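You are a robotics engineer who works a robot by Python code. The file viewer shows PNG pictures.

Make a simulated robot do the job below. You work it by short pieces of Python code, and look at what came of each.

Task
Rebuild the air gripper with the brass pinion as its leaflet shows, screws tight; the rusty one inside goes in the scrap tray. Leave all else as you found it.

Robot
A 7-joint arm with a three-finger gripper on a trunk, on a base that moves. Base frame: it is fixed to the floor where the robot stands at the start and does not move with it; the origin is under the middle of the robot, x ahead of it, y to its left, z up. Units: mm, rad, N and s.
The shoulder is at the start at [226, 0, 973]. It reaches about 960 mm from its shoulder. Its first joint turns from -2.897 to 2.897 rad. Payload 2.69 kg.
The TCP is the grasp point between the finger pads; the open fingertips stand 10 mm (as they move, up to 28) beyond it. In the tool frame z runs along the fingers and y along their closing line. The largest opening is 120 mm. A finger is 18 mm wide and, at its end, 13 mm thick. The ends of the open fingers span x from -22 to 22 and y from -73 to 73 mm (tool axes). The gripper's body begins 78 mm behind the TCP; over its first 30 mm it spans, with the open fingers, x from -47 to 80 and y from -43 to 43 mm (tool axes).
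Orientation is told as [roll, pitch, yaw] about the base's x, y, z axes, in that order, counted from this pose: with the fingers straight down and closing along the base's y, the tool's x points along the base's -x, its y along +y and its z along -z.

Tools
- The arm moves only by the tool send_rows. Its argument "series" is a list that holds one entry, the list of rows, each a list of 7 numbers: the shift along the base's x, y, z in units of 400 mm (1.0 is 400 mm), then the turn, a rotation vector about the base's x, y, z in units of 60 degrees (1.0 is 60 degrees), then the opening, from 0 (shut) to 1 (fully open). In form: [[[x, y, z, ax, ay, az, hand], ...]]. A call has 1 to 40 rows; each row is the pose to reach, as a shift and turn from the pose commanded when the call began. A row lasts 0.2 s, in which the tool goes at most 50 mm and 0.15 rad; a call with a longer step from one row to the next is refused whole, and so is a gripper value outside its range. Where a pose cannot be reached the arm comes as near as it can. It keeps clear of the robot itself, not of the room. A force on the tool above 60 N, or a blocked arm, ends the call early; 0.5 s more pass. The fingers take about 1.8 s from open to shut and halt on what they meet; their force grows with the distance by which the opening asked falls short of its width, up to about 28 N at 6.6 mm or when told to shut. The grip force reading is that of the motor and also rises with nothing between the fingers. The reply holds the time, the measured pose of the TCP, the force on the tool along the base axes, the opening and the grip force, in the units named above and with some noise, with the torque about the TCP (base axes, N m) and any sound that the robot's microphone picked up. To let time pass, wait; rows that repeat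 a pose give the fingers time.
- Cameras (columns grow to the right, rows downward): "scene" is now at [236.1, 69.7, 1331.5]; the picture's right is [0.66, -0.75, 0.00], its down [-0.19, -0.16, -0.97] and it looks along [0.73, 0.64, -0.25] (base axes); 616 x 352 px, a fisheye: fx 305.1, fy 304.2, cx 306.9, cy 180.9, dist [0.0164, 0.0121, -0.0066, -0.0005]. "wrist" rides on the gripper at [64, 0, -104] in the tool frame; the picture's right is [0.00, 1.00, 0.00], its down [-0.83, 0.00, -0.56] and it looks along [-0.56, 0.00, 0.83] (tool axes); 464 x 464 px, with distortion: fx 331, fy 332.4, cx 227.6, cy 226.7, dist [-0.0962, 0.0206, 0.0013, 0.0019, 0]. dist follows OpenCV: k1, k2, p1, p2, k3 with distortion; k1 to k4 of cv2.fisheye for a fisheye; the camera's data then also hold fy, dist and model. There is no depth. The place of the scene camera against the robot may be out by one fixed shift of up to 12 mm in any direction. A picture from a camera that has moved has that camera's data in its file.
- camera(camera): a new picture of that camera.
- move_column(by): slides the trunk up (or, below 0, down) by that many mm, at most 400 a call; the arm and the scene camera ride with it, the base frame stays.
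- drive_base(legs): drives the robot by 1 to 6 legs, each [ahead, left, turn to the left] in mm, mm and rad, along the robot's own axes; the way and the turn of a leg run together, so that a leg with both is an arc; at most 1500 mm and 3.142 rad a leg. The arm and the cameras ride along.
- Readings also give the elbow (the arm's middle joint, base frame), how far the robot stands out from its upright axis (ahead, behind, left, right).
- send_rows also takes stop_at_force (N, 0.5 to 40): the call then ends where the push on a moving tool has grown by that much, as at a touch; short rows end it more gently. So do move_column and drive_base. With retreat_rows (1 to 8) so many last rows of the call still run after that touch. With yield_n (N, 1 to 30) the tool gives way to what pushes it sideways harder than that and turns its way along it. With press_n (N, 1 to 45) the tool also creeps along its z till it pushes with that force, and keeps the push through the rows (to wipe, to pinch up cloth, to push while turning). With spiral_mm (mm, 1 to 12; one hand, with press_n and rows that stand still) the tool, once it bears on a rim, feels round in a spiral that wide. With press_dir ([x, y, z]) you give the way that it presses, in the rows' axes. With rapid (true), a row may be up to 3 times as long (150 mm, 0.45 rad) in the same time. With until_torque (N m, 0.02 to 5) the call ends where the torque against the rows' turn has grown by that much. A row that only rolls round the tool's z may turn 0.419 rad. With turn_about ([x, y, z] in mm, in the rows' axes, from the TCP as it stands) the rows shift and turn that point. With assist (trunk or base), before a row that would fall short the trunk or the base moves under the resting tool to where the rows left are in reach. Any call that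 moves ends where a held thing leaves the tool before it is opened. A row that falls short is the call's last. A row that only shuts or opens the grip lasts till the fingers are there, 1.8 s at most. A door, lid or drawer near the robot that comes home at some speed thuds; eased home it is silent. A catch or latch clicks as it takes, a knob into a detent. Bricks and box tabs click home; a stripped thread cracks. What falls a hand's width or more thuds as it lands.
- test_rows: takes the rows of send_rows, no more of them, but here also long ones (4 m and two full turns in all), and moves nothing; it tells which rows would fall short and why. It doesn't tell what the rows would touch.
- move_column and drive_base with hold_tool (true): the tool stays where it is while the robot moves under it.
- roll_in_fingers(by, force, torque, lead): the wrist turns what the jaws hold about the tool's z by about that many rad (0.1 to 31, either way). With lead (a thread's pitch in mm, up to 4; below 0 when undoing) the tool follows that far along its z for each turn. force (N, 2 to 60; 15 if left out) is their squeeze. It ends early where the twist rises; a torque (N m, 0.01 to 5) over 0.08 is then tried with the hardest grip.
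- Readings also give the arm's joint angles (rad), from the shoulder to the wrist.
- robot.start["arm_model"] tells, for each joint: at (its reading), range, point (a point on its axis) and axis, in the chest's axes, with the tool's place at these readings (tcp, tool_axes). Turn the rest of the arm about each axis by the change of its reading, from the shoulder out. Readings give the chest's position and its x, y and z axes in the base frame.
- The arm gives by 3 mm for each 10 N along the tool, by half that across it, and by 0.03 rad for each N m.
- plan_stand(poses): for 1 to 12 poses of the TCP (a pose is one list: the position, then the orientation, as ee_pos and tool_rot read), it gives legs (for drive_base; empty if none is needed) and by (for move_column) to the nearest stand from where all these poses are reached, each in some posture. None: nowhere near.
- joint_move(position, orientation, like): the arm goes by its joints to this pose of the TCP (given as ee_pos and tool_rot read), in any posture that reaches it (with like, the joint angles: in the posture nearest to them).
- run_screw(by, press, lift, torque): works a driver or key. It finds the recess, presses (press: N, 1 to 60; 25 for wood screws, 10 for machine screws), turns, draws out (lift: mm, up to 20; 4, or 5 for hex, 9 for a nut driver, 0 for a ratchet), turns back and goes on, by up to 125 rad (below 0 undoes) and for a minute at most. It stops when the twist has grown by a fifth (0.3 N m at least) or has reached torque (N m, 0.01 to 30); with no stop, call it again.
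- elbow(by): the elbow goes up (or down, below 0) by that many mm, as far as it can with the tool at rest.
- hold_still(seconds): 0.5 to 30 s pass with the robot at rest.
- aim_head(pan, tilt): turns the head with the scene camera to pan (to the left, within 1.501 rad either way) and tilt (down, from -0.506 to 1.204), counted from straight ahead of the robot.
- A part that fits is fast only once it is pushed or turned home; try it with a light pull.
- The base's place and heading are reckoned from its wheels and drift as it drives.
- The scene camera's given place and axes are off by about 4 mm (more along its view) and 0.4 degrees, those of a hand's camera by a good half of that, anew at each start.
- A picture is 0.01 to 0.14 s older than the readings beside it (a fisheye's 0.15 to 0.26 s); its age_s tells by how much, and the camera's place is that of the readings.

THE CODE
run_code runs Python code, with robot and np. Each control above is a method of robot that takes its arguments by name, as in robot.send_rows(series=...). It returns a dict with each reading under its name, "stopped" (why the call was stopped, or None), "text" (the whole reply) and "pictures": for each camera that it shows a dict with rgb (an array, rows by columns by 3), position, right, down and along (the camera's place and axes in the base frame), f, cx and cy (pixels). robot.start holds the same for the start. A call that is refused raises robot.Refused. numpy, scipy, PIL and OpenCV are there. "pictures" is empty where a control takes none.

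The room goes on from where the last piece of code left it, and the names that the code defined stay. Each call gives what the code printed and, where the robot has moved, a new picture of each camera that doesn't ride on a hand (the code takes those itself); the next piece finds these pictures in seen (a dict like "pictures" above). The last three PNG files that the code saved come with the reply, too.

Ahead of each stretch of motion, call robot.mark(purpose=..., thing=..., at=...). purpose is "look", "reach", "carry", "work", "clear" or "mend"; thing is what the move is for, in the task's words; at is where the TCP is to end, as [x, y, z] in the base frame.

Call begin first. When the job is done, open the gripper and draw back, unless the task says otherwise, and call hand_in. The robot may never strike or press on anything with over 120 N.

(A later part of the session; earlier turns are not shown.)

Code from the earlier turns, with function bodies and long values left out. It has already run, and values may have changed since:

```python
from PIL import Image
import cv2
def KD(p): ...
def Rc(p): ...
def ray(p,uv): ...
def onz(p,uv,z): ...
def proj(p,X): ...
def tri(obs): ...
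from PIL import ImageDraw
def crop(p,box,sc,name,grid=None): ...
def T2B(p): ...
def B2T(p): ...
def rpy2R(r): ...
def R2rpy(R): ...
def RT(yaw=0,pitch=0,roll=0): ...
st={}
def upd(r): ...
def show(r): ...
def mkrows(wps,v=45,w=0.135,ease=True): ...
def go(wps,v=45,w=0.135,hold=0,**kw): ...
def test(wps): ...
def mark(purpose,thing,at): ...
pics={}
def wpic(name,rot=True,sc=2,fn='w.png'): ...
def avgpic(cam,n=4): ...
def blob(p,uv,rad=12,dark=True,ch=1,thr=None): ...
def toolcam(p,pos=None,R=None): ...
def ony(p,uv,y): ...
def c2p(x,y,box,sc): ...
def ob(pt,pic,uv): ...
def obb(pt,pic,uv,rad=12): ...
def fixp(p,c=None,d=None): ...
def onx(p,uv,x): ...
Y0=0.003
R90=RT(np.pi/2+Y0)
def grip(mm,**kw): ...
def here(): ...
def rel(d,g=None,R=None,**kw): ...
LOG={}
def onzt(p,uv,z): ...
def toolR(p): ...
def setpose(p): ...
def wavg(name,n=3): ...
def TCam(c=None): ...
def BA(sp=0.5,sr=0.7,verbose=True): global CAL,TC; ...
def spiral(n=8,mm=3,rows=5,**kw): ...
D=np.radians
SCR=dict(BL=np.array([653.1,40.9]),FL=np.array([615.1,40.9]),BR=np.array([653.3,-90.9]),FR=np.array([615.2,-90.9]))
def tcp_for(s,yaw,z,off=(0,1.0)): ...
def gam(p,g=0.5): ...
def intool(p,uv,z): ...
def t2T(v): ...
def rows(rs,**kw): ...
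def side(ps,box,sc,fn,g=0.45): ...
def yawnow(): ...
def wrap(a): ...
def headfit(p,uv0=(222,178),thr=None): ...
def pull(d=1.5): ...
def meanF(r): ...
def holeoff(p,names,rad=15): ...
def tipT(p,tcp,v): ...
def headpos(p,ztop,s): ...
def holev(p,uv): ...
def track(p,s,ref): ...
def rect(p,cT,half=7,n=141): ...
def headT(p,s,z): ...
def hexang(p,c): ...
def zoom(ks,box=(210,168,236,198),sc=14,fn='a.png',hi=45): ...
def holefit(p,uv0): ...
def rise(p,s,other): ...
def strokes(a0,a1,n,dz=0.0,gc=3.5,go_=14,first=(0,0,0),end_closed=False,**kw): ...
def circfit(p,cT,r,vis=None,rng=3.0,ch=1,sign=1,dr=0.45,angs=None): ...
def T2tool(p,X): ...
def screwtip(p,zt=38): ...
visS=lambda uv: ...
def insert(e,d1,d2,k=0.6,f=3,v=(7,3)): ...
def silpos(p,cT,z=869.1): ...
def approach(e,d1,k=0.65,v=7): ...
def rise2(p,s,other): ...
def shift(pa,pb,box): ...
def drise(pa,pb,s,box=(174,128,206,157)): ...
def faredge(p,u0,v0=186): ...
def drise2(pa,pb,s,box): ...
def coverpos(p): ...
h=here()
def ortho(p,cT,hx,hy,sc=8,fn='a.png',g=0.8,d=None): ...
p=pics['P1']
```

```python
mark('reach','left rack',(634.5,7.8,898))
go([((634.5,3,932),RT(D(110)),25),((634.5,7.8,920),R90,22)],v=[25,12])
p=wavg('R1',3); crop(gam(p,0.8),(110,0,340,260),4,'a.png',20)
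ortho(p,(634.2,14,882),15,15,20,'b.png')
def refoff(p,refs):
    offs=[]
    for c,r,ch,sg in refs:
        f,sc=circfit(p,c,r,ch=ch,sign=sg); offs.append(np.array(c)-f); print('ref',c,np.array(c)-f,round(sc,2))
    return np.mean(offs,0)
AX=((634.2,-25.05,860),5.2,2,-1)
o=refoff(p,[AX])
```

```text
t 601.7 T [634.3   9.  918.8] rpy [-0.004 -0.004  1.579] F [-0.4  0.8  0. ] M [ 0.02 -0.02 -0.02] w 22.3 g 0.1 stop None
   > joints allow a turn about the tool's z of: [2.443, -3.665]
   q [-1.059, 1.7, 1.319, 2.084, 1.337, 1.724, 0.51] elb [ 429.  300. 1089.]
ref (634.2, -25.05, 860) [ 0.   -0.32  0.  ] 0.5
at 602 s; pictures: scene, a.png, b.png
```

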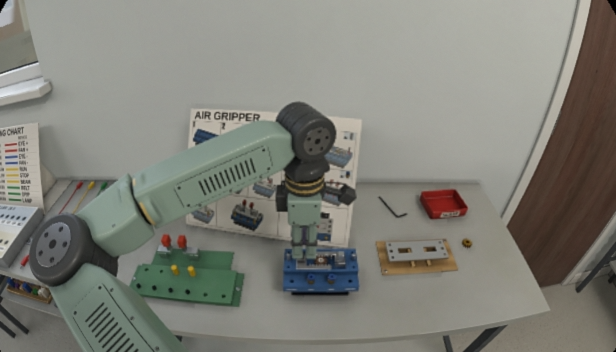

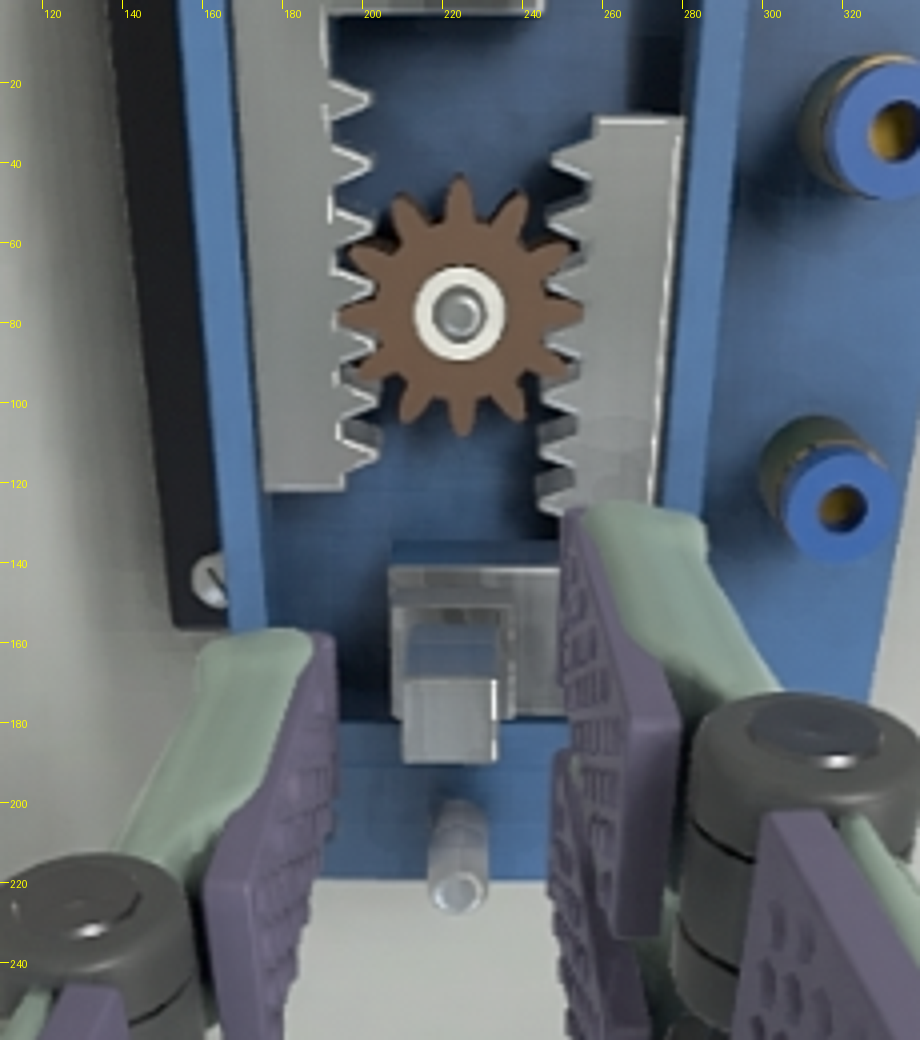

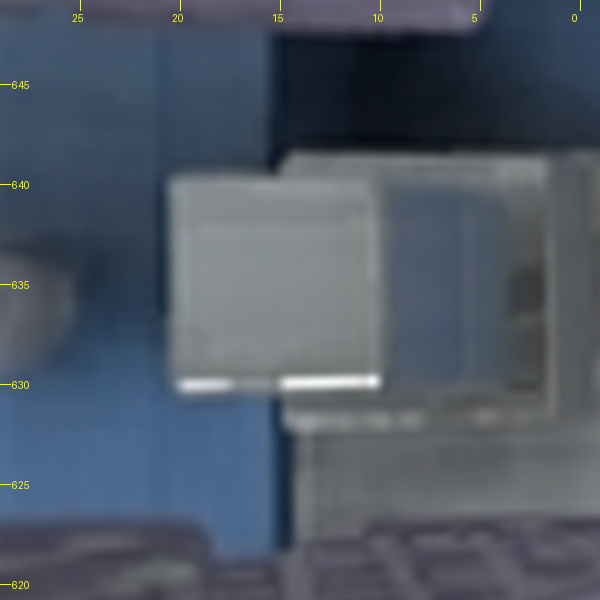

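```python
print(T2tool(p,(635.0,15.2,882)))
r=insert((0,-0.6),13,7.3,k=0.6,f=3,v=(7,4)); assert r['stopped'] is None
p=wavg('R2',2)
show(rows([(0,0,0,0,0)]*2)); LOG['rackL_grasp']=(here(),st['R'].copy())
p=wavg('R3',3); refoff(p,[AX])
mark('work','left rack',here()+[0,0,25])
show(rows([(0,0,z,0,0) for z in (1.5,3,5,7,9,11,13,13)],stop_at_force=10))
p=wavg('R4',3); side([pics['R3'],p],(150,0,320,260),4,'a.png',0.8)
```

```text
[-5.72  0.24 38.02]
t 603.2 T [634.6   8.8 898.3] rpy [-0.002 -0.004  1.581] F [ 0.2  0.2 -0.5] M [ 0.03 -0.01  0.03] w 22.3 g 0.0 stop None
   > joints allow a turn about the tool's z of: [2.443, -3.665]
   q [-1.063, 1.676, 1.36, 2.101, 1.375, 1.698, 0.504] elb [ 428.  301. 1082.]
t 604.2 T [634.6   8.8 898.3] rpy [-0.004 -0.004  1.581] F [-0.7 -0.6  0.6] M [-0.04 -0.01 -0.02] w 11.3 g 27.7 stop None
   > mean force: [0.03, 0.1, 0.12]
   > joints allow a turn about the tool's z of: [2.443, -3.665]
   q [-1.063, 1.676, 1.36, 2.101, 1.375, 1.698, 0.504] elb [ 428.  301. 1082.]
ref (634.2, -25.05, 860) [0.24 0.16 0.  ] 0.5
t 606.0 T [633.8   8.8 912.3] rpy [-0.004 -0.004  1.579] F [-0.1  0.4 -0.7] M [-0.01  0.03  0.01] w 11.3 g 27.8 stop None
   > joints allow a turn about the tool's z of: [2.443, -3.665]
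   q [-1.061, 1.693, 1.333, 2.093, 1.349, 1.714, 0.506] elb [ 430.  300. 1090.]
at 606 s; pictures: scene, a.png
```

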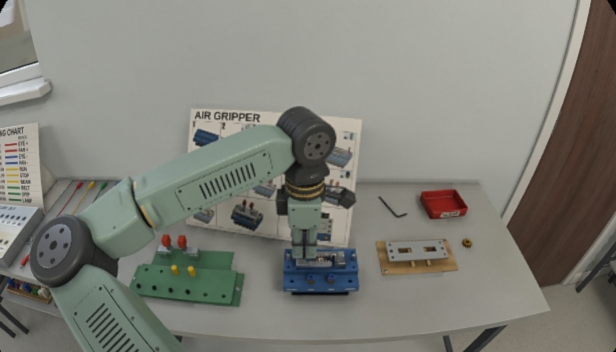

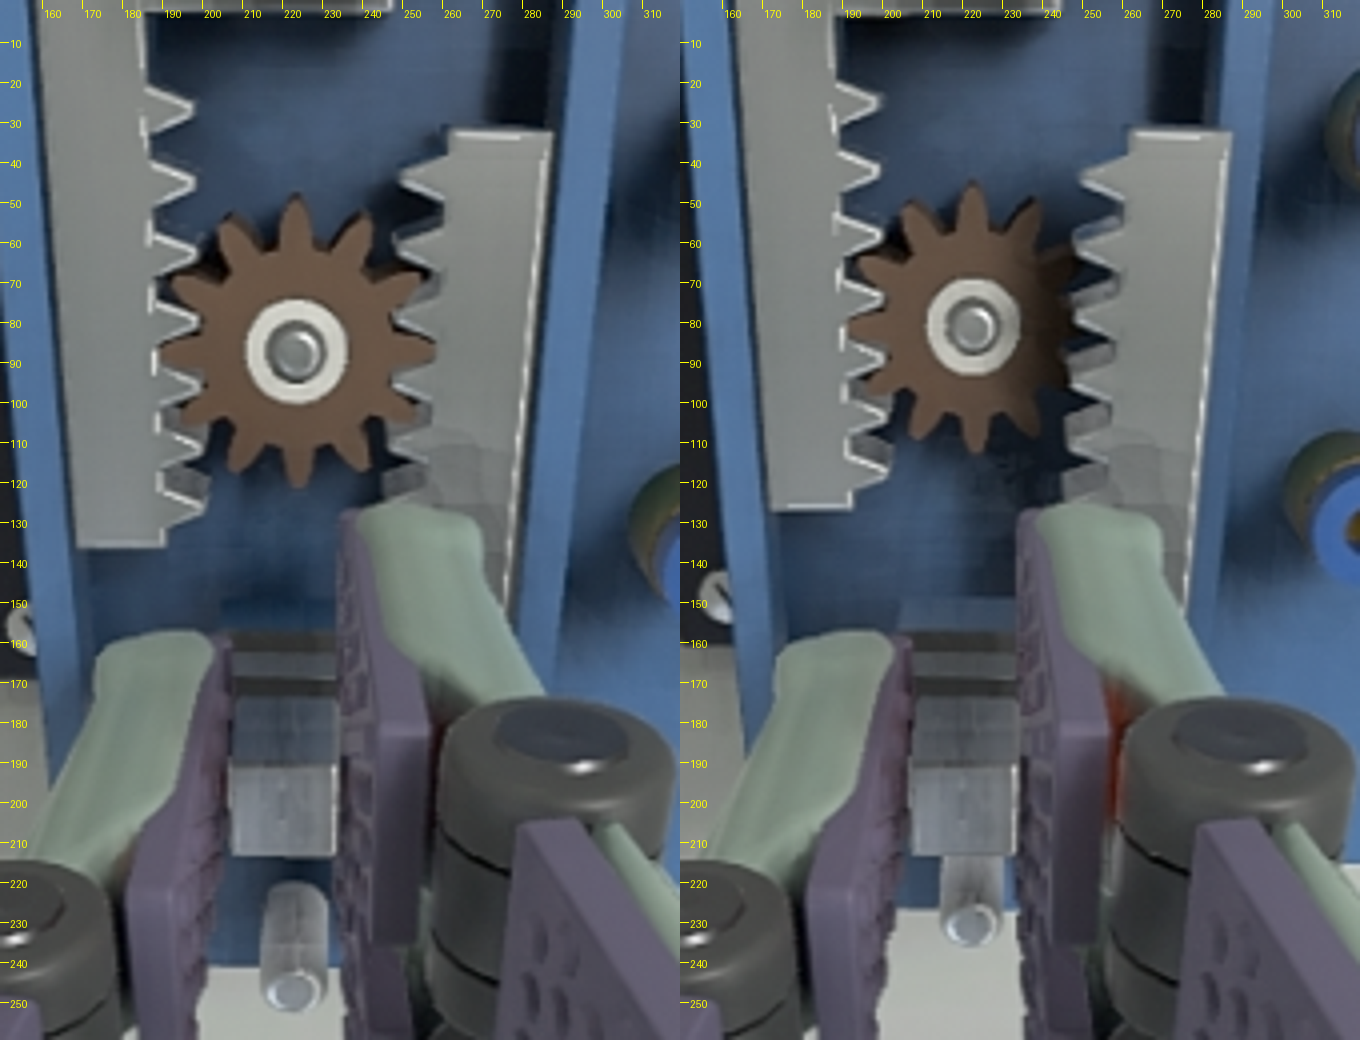

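```python
mark('carry','left rack',(565,-172,848))
h=here()
go([(h+[0,0,20],None,None),((615,-30,948),R90,None),((572,-150,935),R90,None),((565,-172,895),R90,None),((565,-172,858),R90,None)],v=[16,30,42,30,20])
r=rel((0,0,-14),v=3,stop_at_force=3); LOG['rackL_park']=(here(),st['R'].copy())
p=wavg('R5',2); crop(gam(p,0.8),(110,0,340,260),3,'a.png',20)
```

```text
t 609.2 T [ 566.9 -172.3  857.6] rpy [0.004 0.006 1.573] F [ 0.5  0.4 -0.9] M [ 0.01  0.01 -0.01] w 11.3 g 28.2 stop None
   > joints allow a turn about the tool's z of: [2.967, -3.142]
   q [-0.642, 1.778, 1.506, 2.211, 1.363, 1.494, 0.007] elb [ 527.  189. 1112.]
t 610.9 T [ 566.2 -171.2  850.3] rpy [0.004 0.006 1.573] F [-0.2 -0.7  0.1] M [ 0.04 -0.   -0.03] w 11.3 g 28.0 stop stopped in row 6: the force on the tool changed by as much as was asked; the commanded pose now lies on the row's line, as far along as the tool got
   > joints allow a turn about the tool's z of: [2.967, -3.142]
   > stopped in row 6: the force on the tool changed by as much as was asked; the commanded pose now lies on the row's line, as far along as the tool got
   q [-0.641, 1.77, 1.525, 2.215, 1.381, 1.484, 0.003] elb [ 527.  190. 1107.]
at 611 s; pictures: scene, a.png
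```

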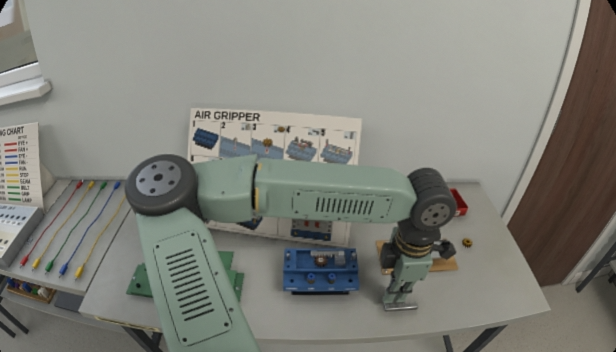

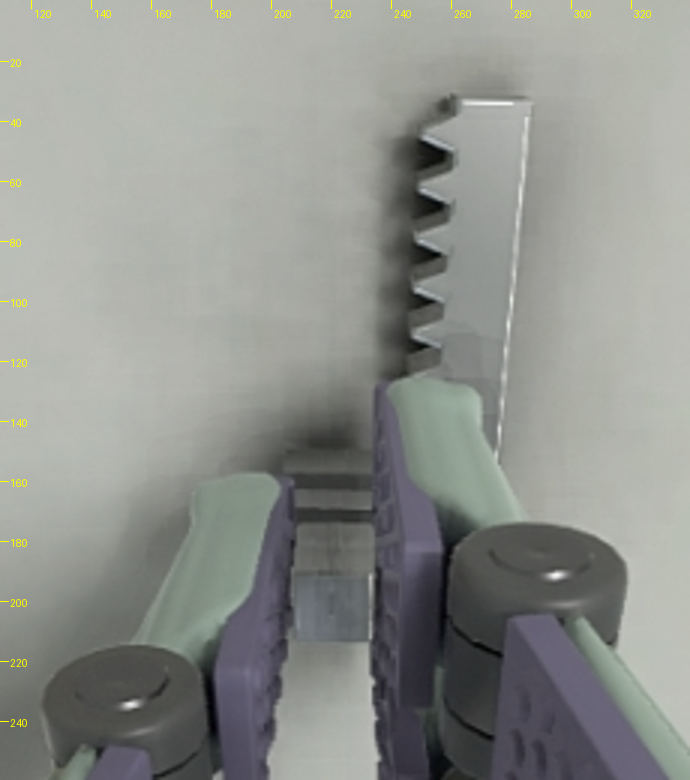

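```python
mark('clear','left rack',here()+[0,0,30])
grip(22)
mark('reach','right rack',(633.5,-58.8,898))
h=here()
go([(h+[0,0,22],None,None),((585,-140,925),R90,None),((628,-68,937),R90,None),((633.5,-58.8,920),R90,None)],v=[18,40,35,12])
p=wavg('R6',3); crop(gam(p,0.8),(110,60,340,330),4,'a.png',20)
ortho(p,(634.2,-65,882),15,15,20,'b.png'); o=refoff(p,[AX,((653.25,-91.0,860.7),3.1,2,1),((615.25,-91.0,860.7),3.1,2,1)])
```

```text
t 611.7 T [ 566.2 -171.2  850.3] rpy [0.004 0.006 1.573] F [ 0.2 -0.1  0.3] M [0.02 0.   0.  ] w 21.6 g 0.0 stop None
   > mean force: [0.02, 0.1, -0.01]
   > joints allow a turn about the tool's z of: [2.967, -3.142]
   q [-0.641, 1.77, 1.525, 2.215, 1.381, 1.484, 0.003] elb [ 527.  190. 1107.]
t 614.3 T [631.8 -57.4 919.7] rpy [-0.006 -0.002  1.574] F [-0.   1.2 -0.1] M [0.01 0.02 0.01] w 21.6 g 0.1 stop None
   > joints allow a turn about the tool's z of: [2.618, -3.491]
   q [-0.911, 1.791, 1.368, 2.079, 1.288, 1.635, 0.377] elb [ 467.  262. 1120.]
ref (634.2, -25.05, 860) [ 0.24 -0.16  0.  ] 0.5
ref (653.25, -91.0, 860.7) [ 0.16 -0.64  0.  ] 0.5
ref (615.25, -91.0, 860.7) [-0.16 -0.4   0.  ] 0.5
at 614 s; pictures: scene, a.png, b.png
```

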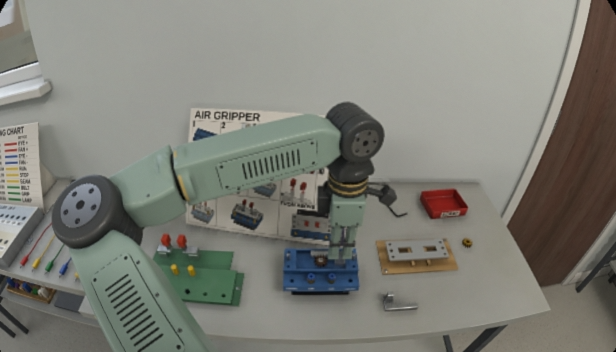

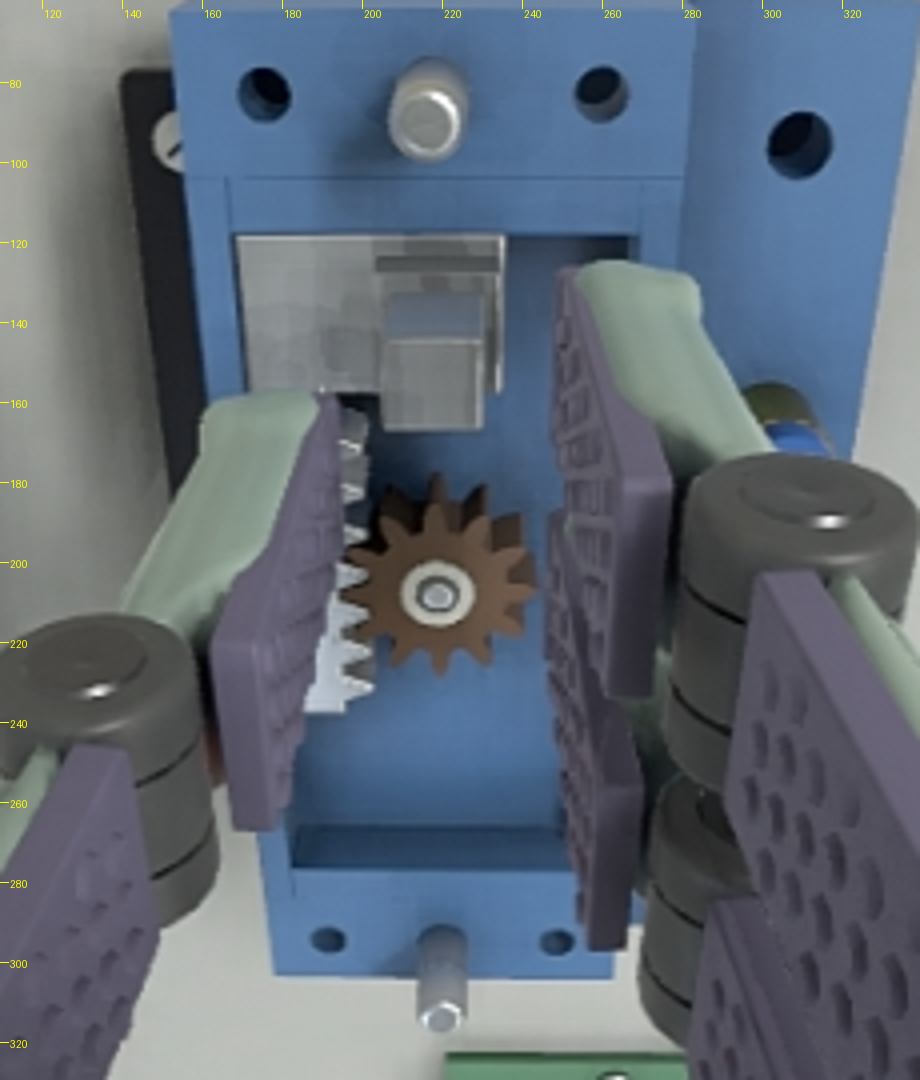

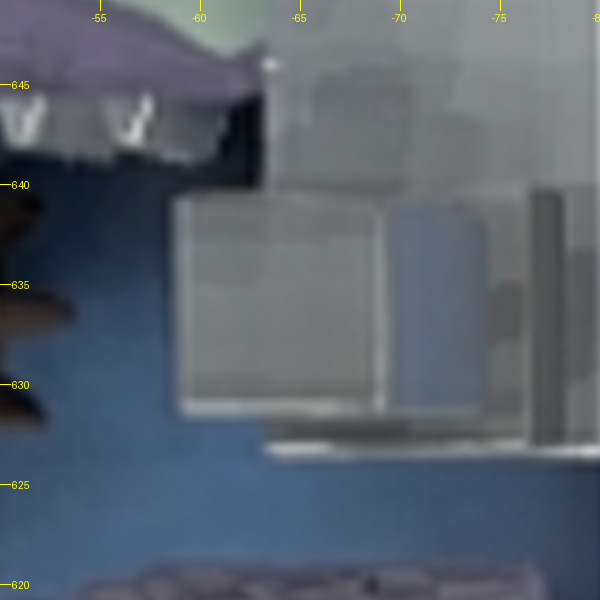

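```python
a=T2tool(p,(634.0,-64.0,882)); print(a)
r=insert((a[0]-6.3,a[1]),14,7.2,k=0.6,f=3,v=(7,4)); assert r['stopped'] is None
p=wavg('R7',2)
show(rows([(0,0,0,0,0)]*2)); LOG['rackR_grasp']=(here(),st['R'].copy())
p=wavg('R8',3); refoff(p,[((653.25,-91.0,860.7),3.1,2,1),((615.25,-91.0,860.7),3.1,2,1)])
mark('work','right rack',here()+[0,0,25])
show(rows([(0,0,z,0,0) for z in (1.5,3,5,7,9,11,13,13)],stop_at_force=10))
p=wavg('R9',3); side([pics['R8'],p],(140,70,310,330),4,'a.png',0.8)
```

```text
[ 5.72 -1.69 37.98]
t 615.9 T [634.9 -58.1 899.2] rpy [-0.007 -0.002  1.572] F [-0.4 -0.5 -0.1] M [0.03 0.01 0.01] w 21.6 g 0.1 stop None
   > joints allow a turn about the tool's z of: [2.618, -3.491]
   q [-0.908, 1.766, 1.412, 2.091, 1.328, 1.609, 0.372] elb [ 467.  263. 1111.]
t 617.1 T [635.  -57.9 899.1] rpy [-0.007 -0.002  1.572] F [ 0.4 -0.3 -0.3] M [ 0.01 -0.04 -0.03] w 11.1 g 27.4 stop None
   > mean force: [-0.19, 0.06, -0.17]
   > joints allow a turn about the tool's z of: [2.618, -3.491]
   q [-0.908, 1.766, 1.412, 2.091, 1.33, 1.609, 0.372] elb [ 470.  264. 1112.]
ref (653.25, -91.0, 860.7) [-0.56 -0.24  0.  ] 0.5
ref (615.25, -91.0, 860.7) [-0.8  -0.08  0.  ] 0.5
t 618.9 T [634.  -58.9 909.8] rpy [-0.007 -0.001  1.572] F [ 0.6 -0.7 -1.6] M [0.01 0.01 0.01] w 11.1 g 28.0 stop None
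   > joints allow a turn about the tool's z of: [2.618, -3.491]
   q [-0.908, 1.782, 1.388, 2.079, 1.306, 1.625, 0.377] elb [ 468.  262. 1114.]
at 619 s; pictures: scene, a.png
```

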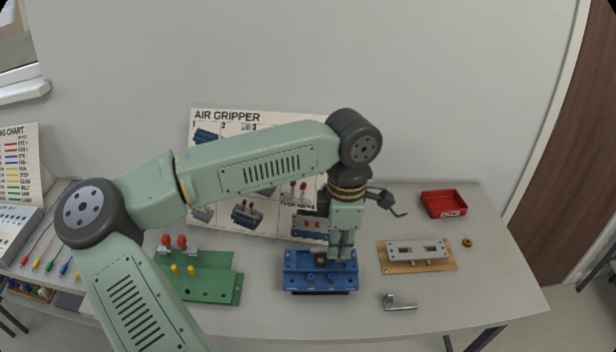

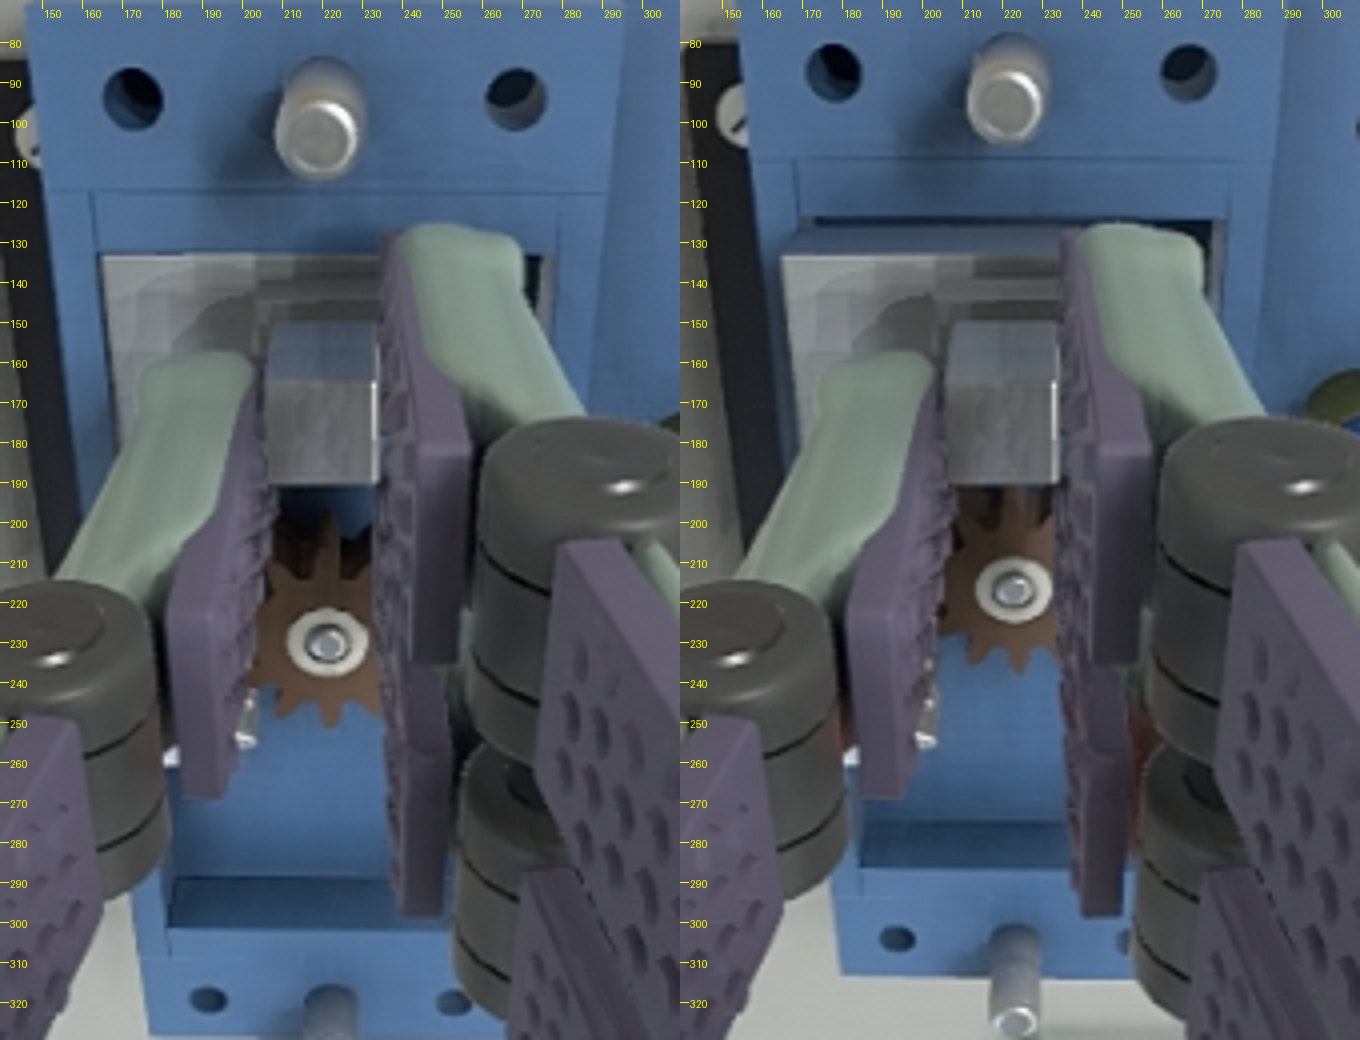

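```python
mark('carry','right rack',(585,-262,851))
h=here()
go([(h+[0,0,20],None,None),((620,-110,945),R90,None),((590,-240,920),R90,None),((585,-262,890),R90,None),((585,-262,859),R90,None)],v=[16,30,42,30,20])
r=rel((0,0,-14),v=3,stop_at_force=3); LOG['rackR_park']=(here(),st['R'].copy())
assert 847<here()[2]<854
mark('clear','right rack',here()+[0,0,30])
grip(22)
mark('reach','rusty pinion',(634.2,-25,881))
h=here()
go([(h+[0,0,22],None,None),((600,-190,925),RT(D(65)),30),((628,-55,940),RT(D(10)),38),((634.2,-25,918),RT(Y0),38)],v=[18,40,40,15])
p=wavg('P2',3); crop(gam(p,0.8),(80,60,360,300),4,'a.png',20)
o=refoff(p,[AX]); print(T2tool(p,np.array(AX[0])-o))
```

```text
t 622.0 T [ 585.3 -260.3  859.6] rpy [ 0.002 -0.001  1.573] F [-0.3 -0.4 -2.5] M [-0.02  0.02 -0.01] w 11.1 g 27.8 stop None
   > joints allow a turn about the tool's z of: [2.967, -2.967]
   q [-0.365, 1.817, 1.571, 1.995, 1.342, 1.471, -0.044] elb [ 566.   98. 1126.]
t 624.0 T [ 585.5 -261.9  847.6] rpy [ 0.002 -0.001  1.573] F [ 0.4  0.4 -0.2] M [-0.02 -0.03 -0.05] w 11.1 g 27.7 stop stopped in row 7: the force on the tool changed by as much as was asked; the commanded pose now lies on the row's line, as far along as the tool got
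   > joints allow a turn about the tool's z of: [2.967, -2.967]
   > stopped in row 7: the force on the tool changed by as much as was asked; the commanded pose now lies on the row's line, as far along as the tool got
   q [-0.36, 1.792, 1.585, 1.995, 1.372, 1.47, -0.047] elb [ 567.   97. 1112.]
t 624.5 T [ 585.5 -261.9  847.6] rpy [ 0.002 -0.001  1.573] F [-0.8  0.1  0.6] M [ 0.04 -0.    0.05] w 21.6 g 0.1 stop None
   > mean force: [-0.42, -0.05, -0.09]
   > joints allow a turn about the tool's z of: [2.967, -2.967]
   q [-0.36, 1.792, 1.585, 1.995, 1.372, 1.47, -0.047] elb [ 567.   97. 1112.]
t 628.7 T [633.1 -25.7 919.5] rpy [0.006 0.002 0.005] F [-0.3 -0.2  0.8] M [-0.01  0.   -0.02] w 37.8 g 0.0 stop None
   > joints allow a turn about the tool's z of: [1.047, -5.061]
   q [-0.97, 1.705, 1.319, 2.077, 1.33, 1.726, 2.002] elb [ 455.  280. 1092.]
ref (634.2, -25.05, 860) [ 1.6  -0.24  0.  ] 0.5
[ 0.74  0.43 58.94]
at 629 s; pictures: scene, a.png
```

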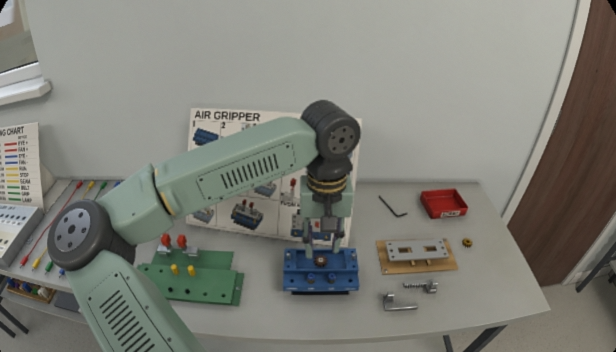

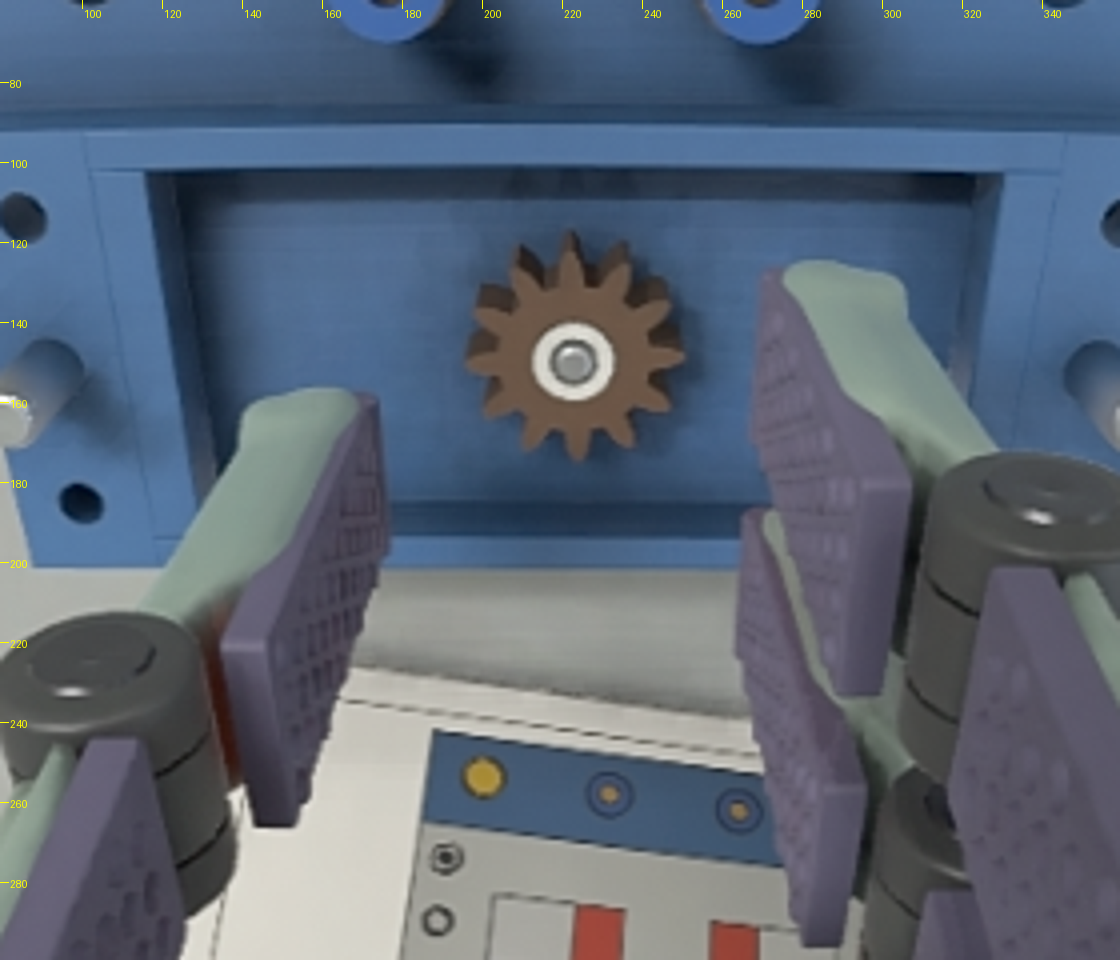

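```python
r=approach((0.74,0),26,k=0.4,v=13)
p=wavg('P3',2); o=refoff(p,[AX]); a=T2tool(p,np.array(AX[0])-o); print(a)
r=insert((a[0] if abs(a[0])>0.8 else 0,0),4,here()[2]-4-882.2,k=0.4,f=3,v=(4,3))
p=wavg('P4',2); o=refoff(p,[AX]); a=T2tool(p,np.array(AX[0])-o); print(a); crop(gam(p,0.8),(130,100,320,260),5,'a.png',20)
```

```text
t 629.9 T [634.6 -23.6 892.5] rpy [0.006 0.004 0.007] F [0.  1.  0.1] M [-0.02  0.03 -0.02] w 37.8 g 0.0 stop None
   > joints allow a turn about the tool's z of: [1.047, -5.061]
   q [-0.979, 1.672, 1.372, 2.1, 1.381, 1.695, 1.998] elb [ 453.  283. 1076.]
ref (634.2, -25.05, 860) [-0.64 -0.8   0.  ] 0.5
[-0.26 -0.65 33.41]
t 631.5 T [633.9 -24.7 883.3] rpy [0.006 0.002 0.007] F [ 0.2 -0.2  0.6] M [ 0.01 -0.01  0.01] w 37.8 g 0.0 stop None
   > joints allow a turn about the tool's z of: [0.873, -5.061]
   q [-0.981, 1.662, 1.389, 2.108, 1.4, 1.684, 1.997] elb [ 453.  288. 1073.]
ref (634.2, -25.05, 860) [0.16 0.72 0.  ] 0.5
[-0.34 -0.86 23.66]
at 632 s; pictures: scene, a.png
```

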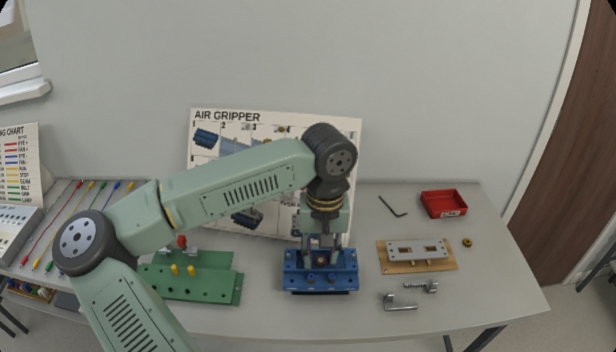

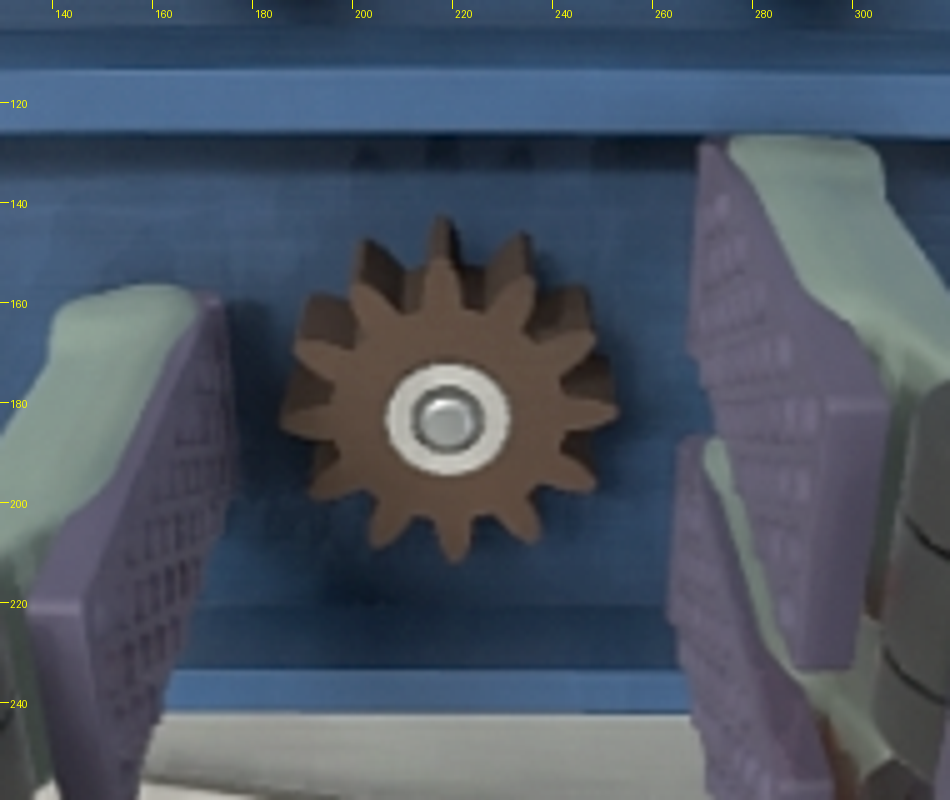

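```python
d=t2T((0,-1.2,0))
show(rows([(d[0],d[1],0,0,30),(d[0],d[1],0,0,21),(d[0],d[1],0,0,21),(d[0],d[1],0,0,21)])); LOG['pin_grasp']=(here(),st['R'].copy())
p=wavg('P5',2); o=refoff(p,[AX]); a=T2tool(p,np.array(AX[0])-o); print(a)
mark('work','rusty pinion',here()+[0,0,20])
show(rows([(0,0,z,0,21) for z in (1.5,3,5,7,9,11,13,13)],stop_at_force=10))
p=wavg('P6',3); side([pics['P5'],p],(160,110,290,250),5,'a.png',0.8)
```

```text
t 633.0 T [633.3 -25.1 882.2] rpy [0.006 0.002 0.007] F [ 0.2  0.2 -0.2] M [ 0.01 -0.    0.  ] w 26.7 g 16.0 stop None
   > mean force: [0.36, 0.01, 0.24]
   > joints allow a turn about the tool's z of: [0.873, -5.061]
   q [-0.979, 1.662, 1.393, 2.11, 1.401, 1.682, 1.993] elb [ 454.  281. 1073.]
ref (634.2, -25.05, 860) [ 0.64 -0.56  0.  ] 0.5
[-0.37  0.27 22.81]
t 634.9 T [633.8 -26.6 895. ] rpy [0.006 0.002 0.007] F [ 0.2 -0.1 -0.7] M [ 0.    0.   -0.06] w 26.7 g 16.0 stop None
   > joints allow a turn about the tool's z of: [1.047, -5.061]
   q [-0.974, 1.677, 1.365, 2.1, 1.374, 1.698, 1.993] elb [ 453.  282. 1079.]
at 635 s; pictures: scene, a.png
```

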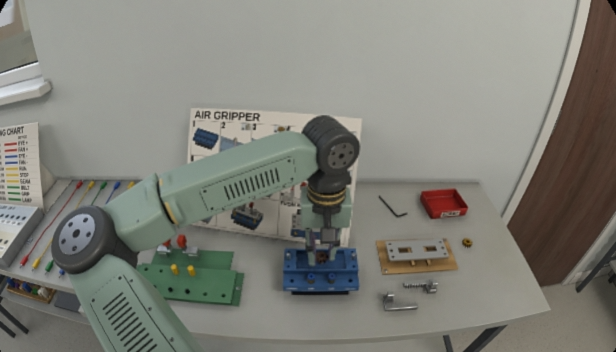

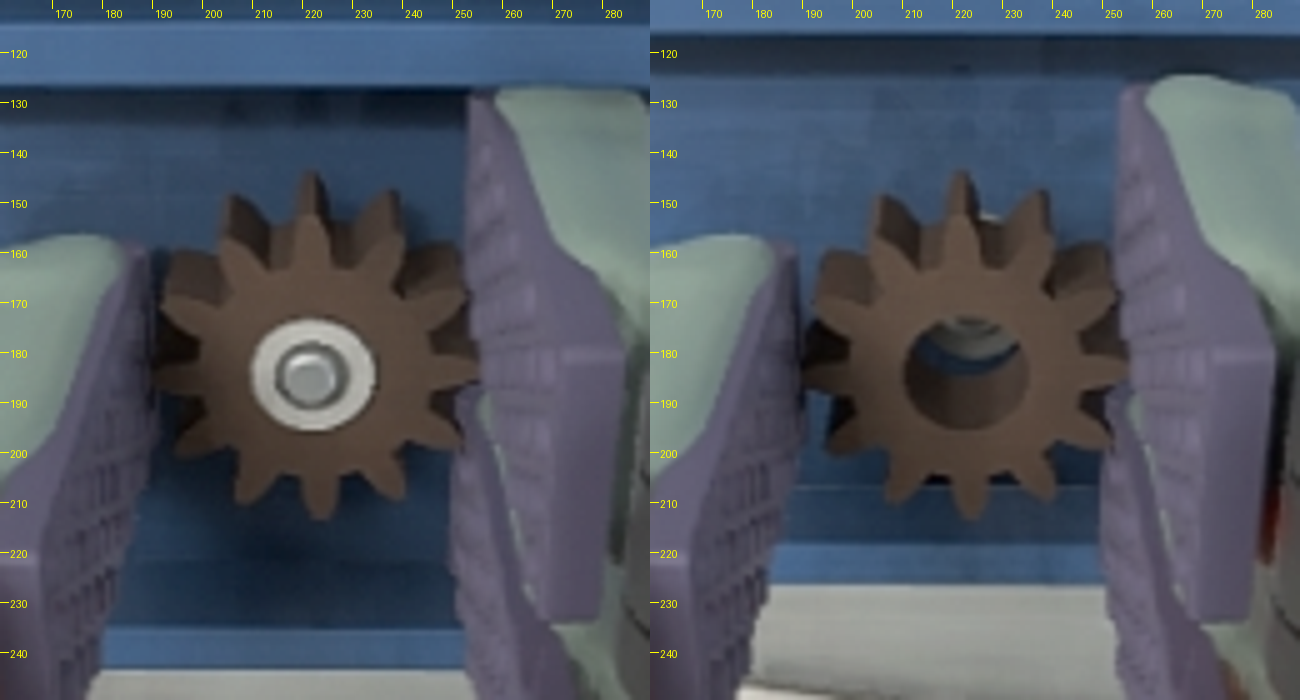

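```python
Sx=avgpic('scene',4); crop(Sx,(360,170,500,290),8,'a.png',10)
print('check pinion',B2T(onz(Sx,(467,241.5),808)),'wood corner',B2T(onz(Sx,(382,273),801)))
for n,uv,z in [('FLb',(431,216.7),800),('FRb',(464.5,213),800),('FLt',(433,209),828),('FRt',(468.5,205),828),('BLt',(421.5,189.5),828),('BRt',(454.5,186.5),828)]: print(n,B2T(onz(Sx,uv,z)))
print(B2T(onz(fixp(pics['W1']),(67,304),800)),B2T(onz(fixp(pics['W1']),(46,264),828)),B2T(onz(fixp(pics['W1']),(61,320),828)))
```

```text
check pinion [ 716.47 -399.51  808.  ] wood corner [ 641.76 -159.74  801.  ]
FLb [ 819.73 -330.73  800.  ]
FRb [ 830.44 -441.37  800.  ]
FLt [ 820.34 -328.96  828.  ]
FRt [ 833.18 -445.55  828.  ]
BLt [ 903.59 -320.09  828.  ]
BRt [ 917.2  -433.33  828.  ]
[ 887.96 -324.27  800.  ] [ 783.4  -312.58  828.  ] [ 892.62 -323.87  828.  ]
at 635 s; pictures: a.png
```

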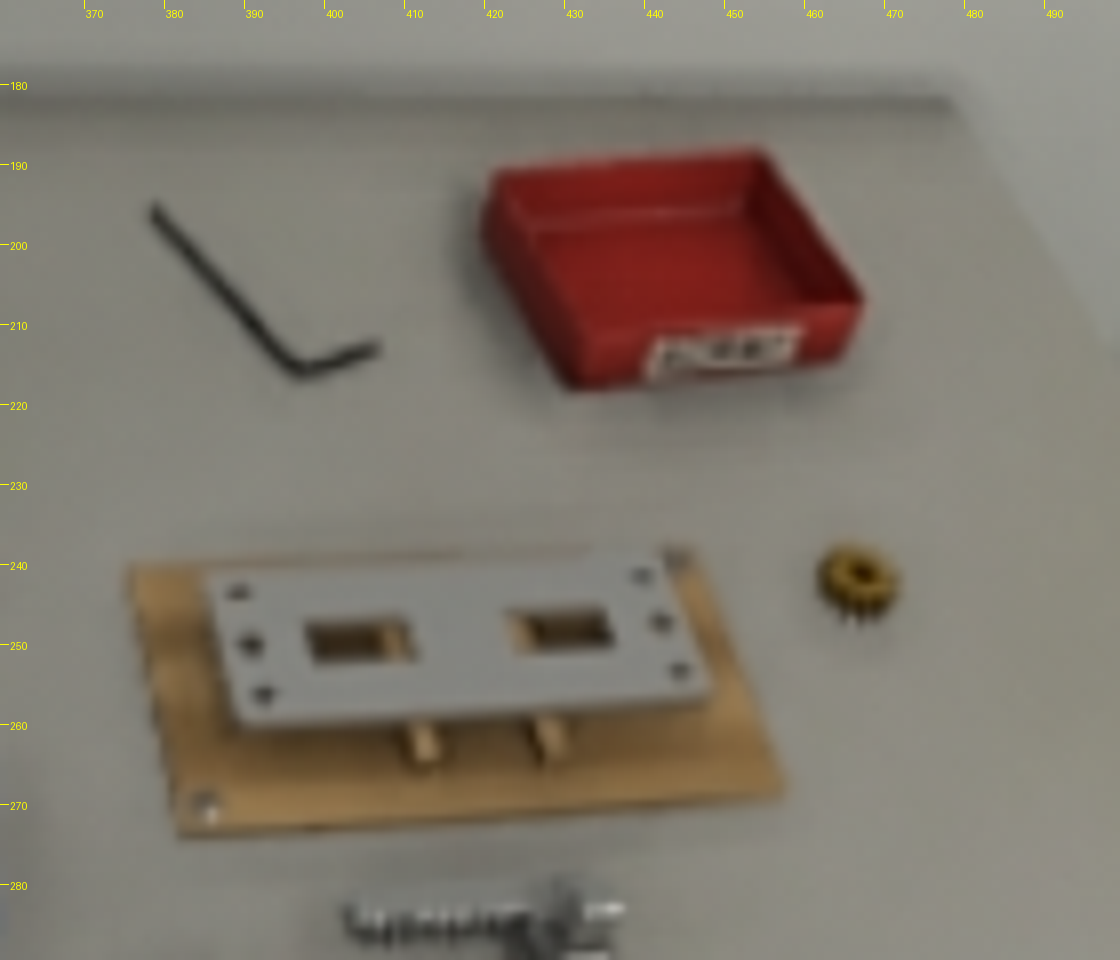

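```python
Rs=RT(D(-15),D(-12))
h=here()
wp=[(h+[0,0,22],None,None),((645,-90,935),RT(D(-3),D(-1)),None),((720,-270,925),RT(D(-10),D(-6)),None),((825,-372,900),Rs,None)]
test(wp+[((845,-380,836),Rs,None)])
mark('carry','rusty pinion',(845,-380,836))
go(wp,v=[18,35,48,42])
p=wavg('T1',2); crop(p,(0,0,464,464),2,'a.png',20)
```

```text
every row is in reach
t 638.4 T [ 824.3 -374.   901.5] rpy [-0.006 -0.212 -0.259] F [-0.7  0.  -0.2] M [-0.03 -0.02  0.  ] w 26.7 g 16.6 stop None
   > joints allow a turn about the tool's z of: [0.524, -5.236]
   q [0.086, 1.728, 1.559, 0.998, 1.595, 1.515, 2.32] elb [ 577.  -59. 1091.]
at 638 s; pictures: scene, a.png
```

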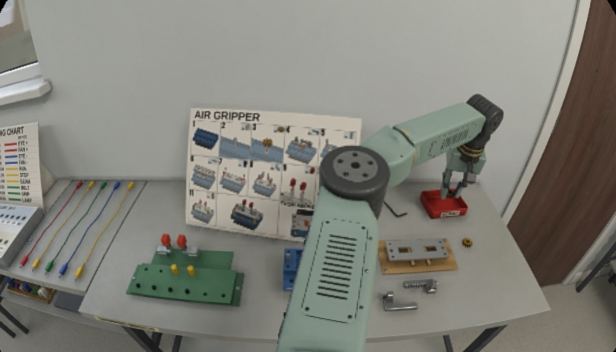

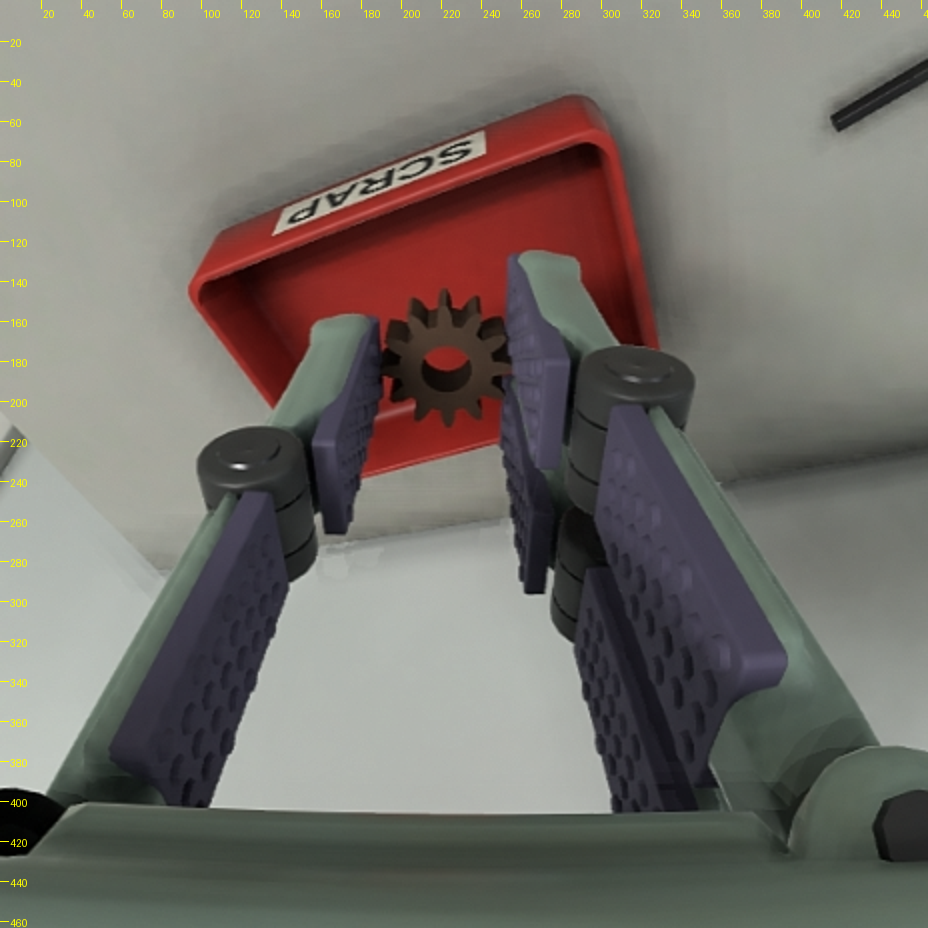

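```python
q=fixp(p)
for n,uv,z in [('FLt',(301,70),828),('FRt',(96,144),828),('Bt',(215,229),828),('Bfloor',(195,202),802),('FLb',(290,47),800)]: print(n,B2T(onz(q,uv,z)))
Rs=RT(D(-5),D(-6))
wp=[((846,-382,865),Rs,None),((846,-382,845),Rs,None)]
test(wp+[((846,-382,830),Rs,None)])
```

```text
FLt [ 812.29 -332.92  828.  ]
FRt [ 823.27 -446.33  828.  ]
Bt [ 904.73 -401.46  828.  ]
Bfloor [ 899.4  -416.23  802.  ]
FLb [ 810.21 -334.06  800.  ]
every row is in reach
at 638 s; pictures: scene
```

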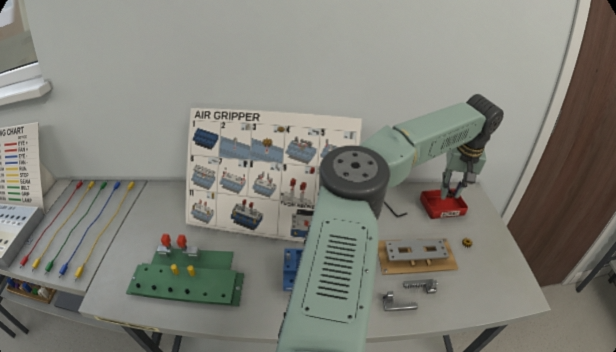

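```python
go([((852,-384,870),Rs,None),((852,-384,846),Rs,None)],v=[25,16])
r=rel((0,0,-14),v=3.5,stop_at_force=2.5)
mark('clear','rusty pinion',here()+[0,0,50])
grip(40)
def gearfit(p,c0,z,ch=2,sign=1,d=None,rng=3):
    """middle and tooth angle (deg, mod 30) of a 12 tooth pinion's top face"""
    q=fixp(p,None,d); a=p['rgb'].astype(float); f=(a[...,0]-a[...,2])/(a.sum(2)+30)
    lum=a.mean(2)
    return q,f
p=pics['C7']; c,sc=circfit(p,(713,-403.5,809.8),5.15,ch=0,rng=4); print(c,sc)
ortho(p,c,18,18,20,'a.png')
p=pics['C6']; c2,sc=circfit(p,(713,-403.5,809.8),5.15,ch=0,rng=4); print(c2,sc)
ortho(p,c2,18,18,20,'b.png')
```

```text
t 640.0 T [ 853.3 -380.   845.8] rpy [ 0.002 -0.106 -0.09 ] F [-0.2 -0.8 -0.5] M [-0.01  0.    0.  ] w 26.7 g 16.9 stop None
   > joints allow a turn about the tool's z of: [0.524, -5.411]
   q [0.318, 1.642, 1.599, 0.513, 1.583, 1.541, 2.407] elb [ 558. -141. 1061.]
t 641.8 T [ 852.9 -381.7  836.9] rpy [ 0.    -0.106 -0.09 ] F [ 0.3  0.2 -0.7] M [-0.01 -0.01 -0.04] w 25.9 g 16.1 stop stopped in row 6: the force on the tool changed by as much as was asked; the commanded pose now lies on the row's line, as far along as the tool got
   > joints allow a turn about the tool's z of: [0.524, -5.411]
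   > stopped in row 6: the force on the tool changed by as much as was asked; the commanded pose now lies on the row's line, as far along as the tool got
   q [0.319, 1.63, 1.602, 0.513, 1.585, 1.529, 2.405] elb [ 562. -138. 1057.]
t 642.3 T [ 853.  -381.7  836.9] rpy [ 0.    -0.106 -0.09 ] F [ 0.4  0.2 -0.2] M [-0.01  0.   -0.03] w 40.5 g 0.1 stop None
   > mean force: [-0.23, -0.06, 0.03]
   > joints allow a turn about the tool's z of: [0.524, -5.411]
   q [0.319, 1.63, 1.602, 0.511, 1.585, 1.529, 2.405] elb [ 562. -138. 1057.]
[ 714.36 -407.98  809.8 ] 0.3602066819383382
[ 715.16 -407.98  809.8 ] 0.4384722242105301
at 642 s; pictures: scene, a.png, b.png
```

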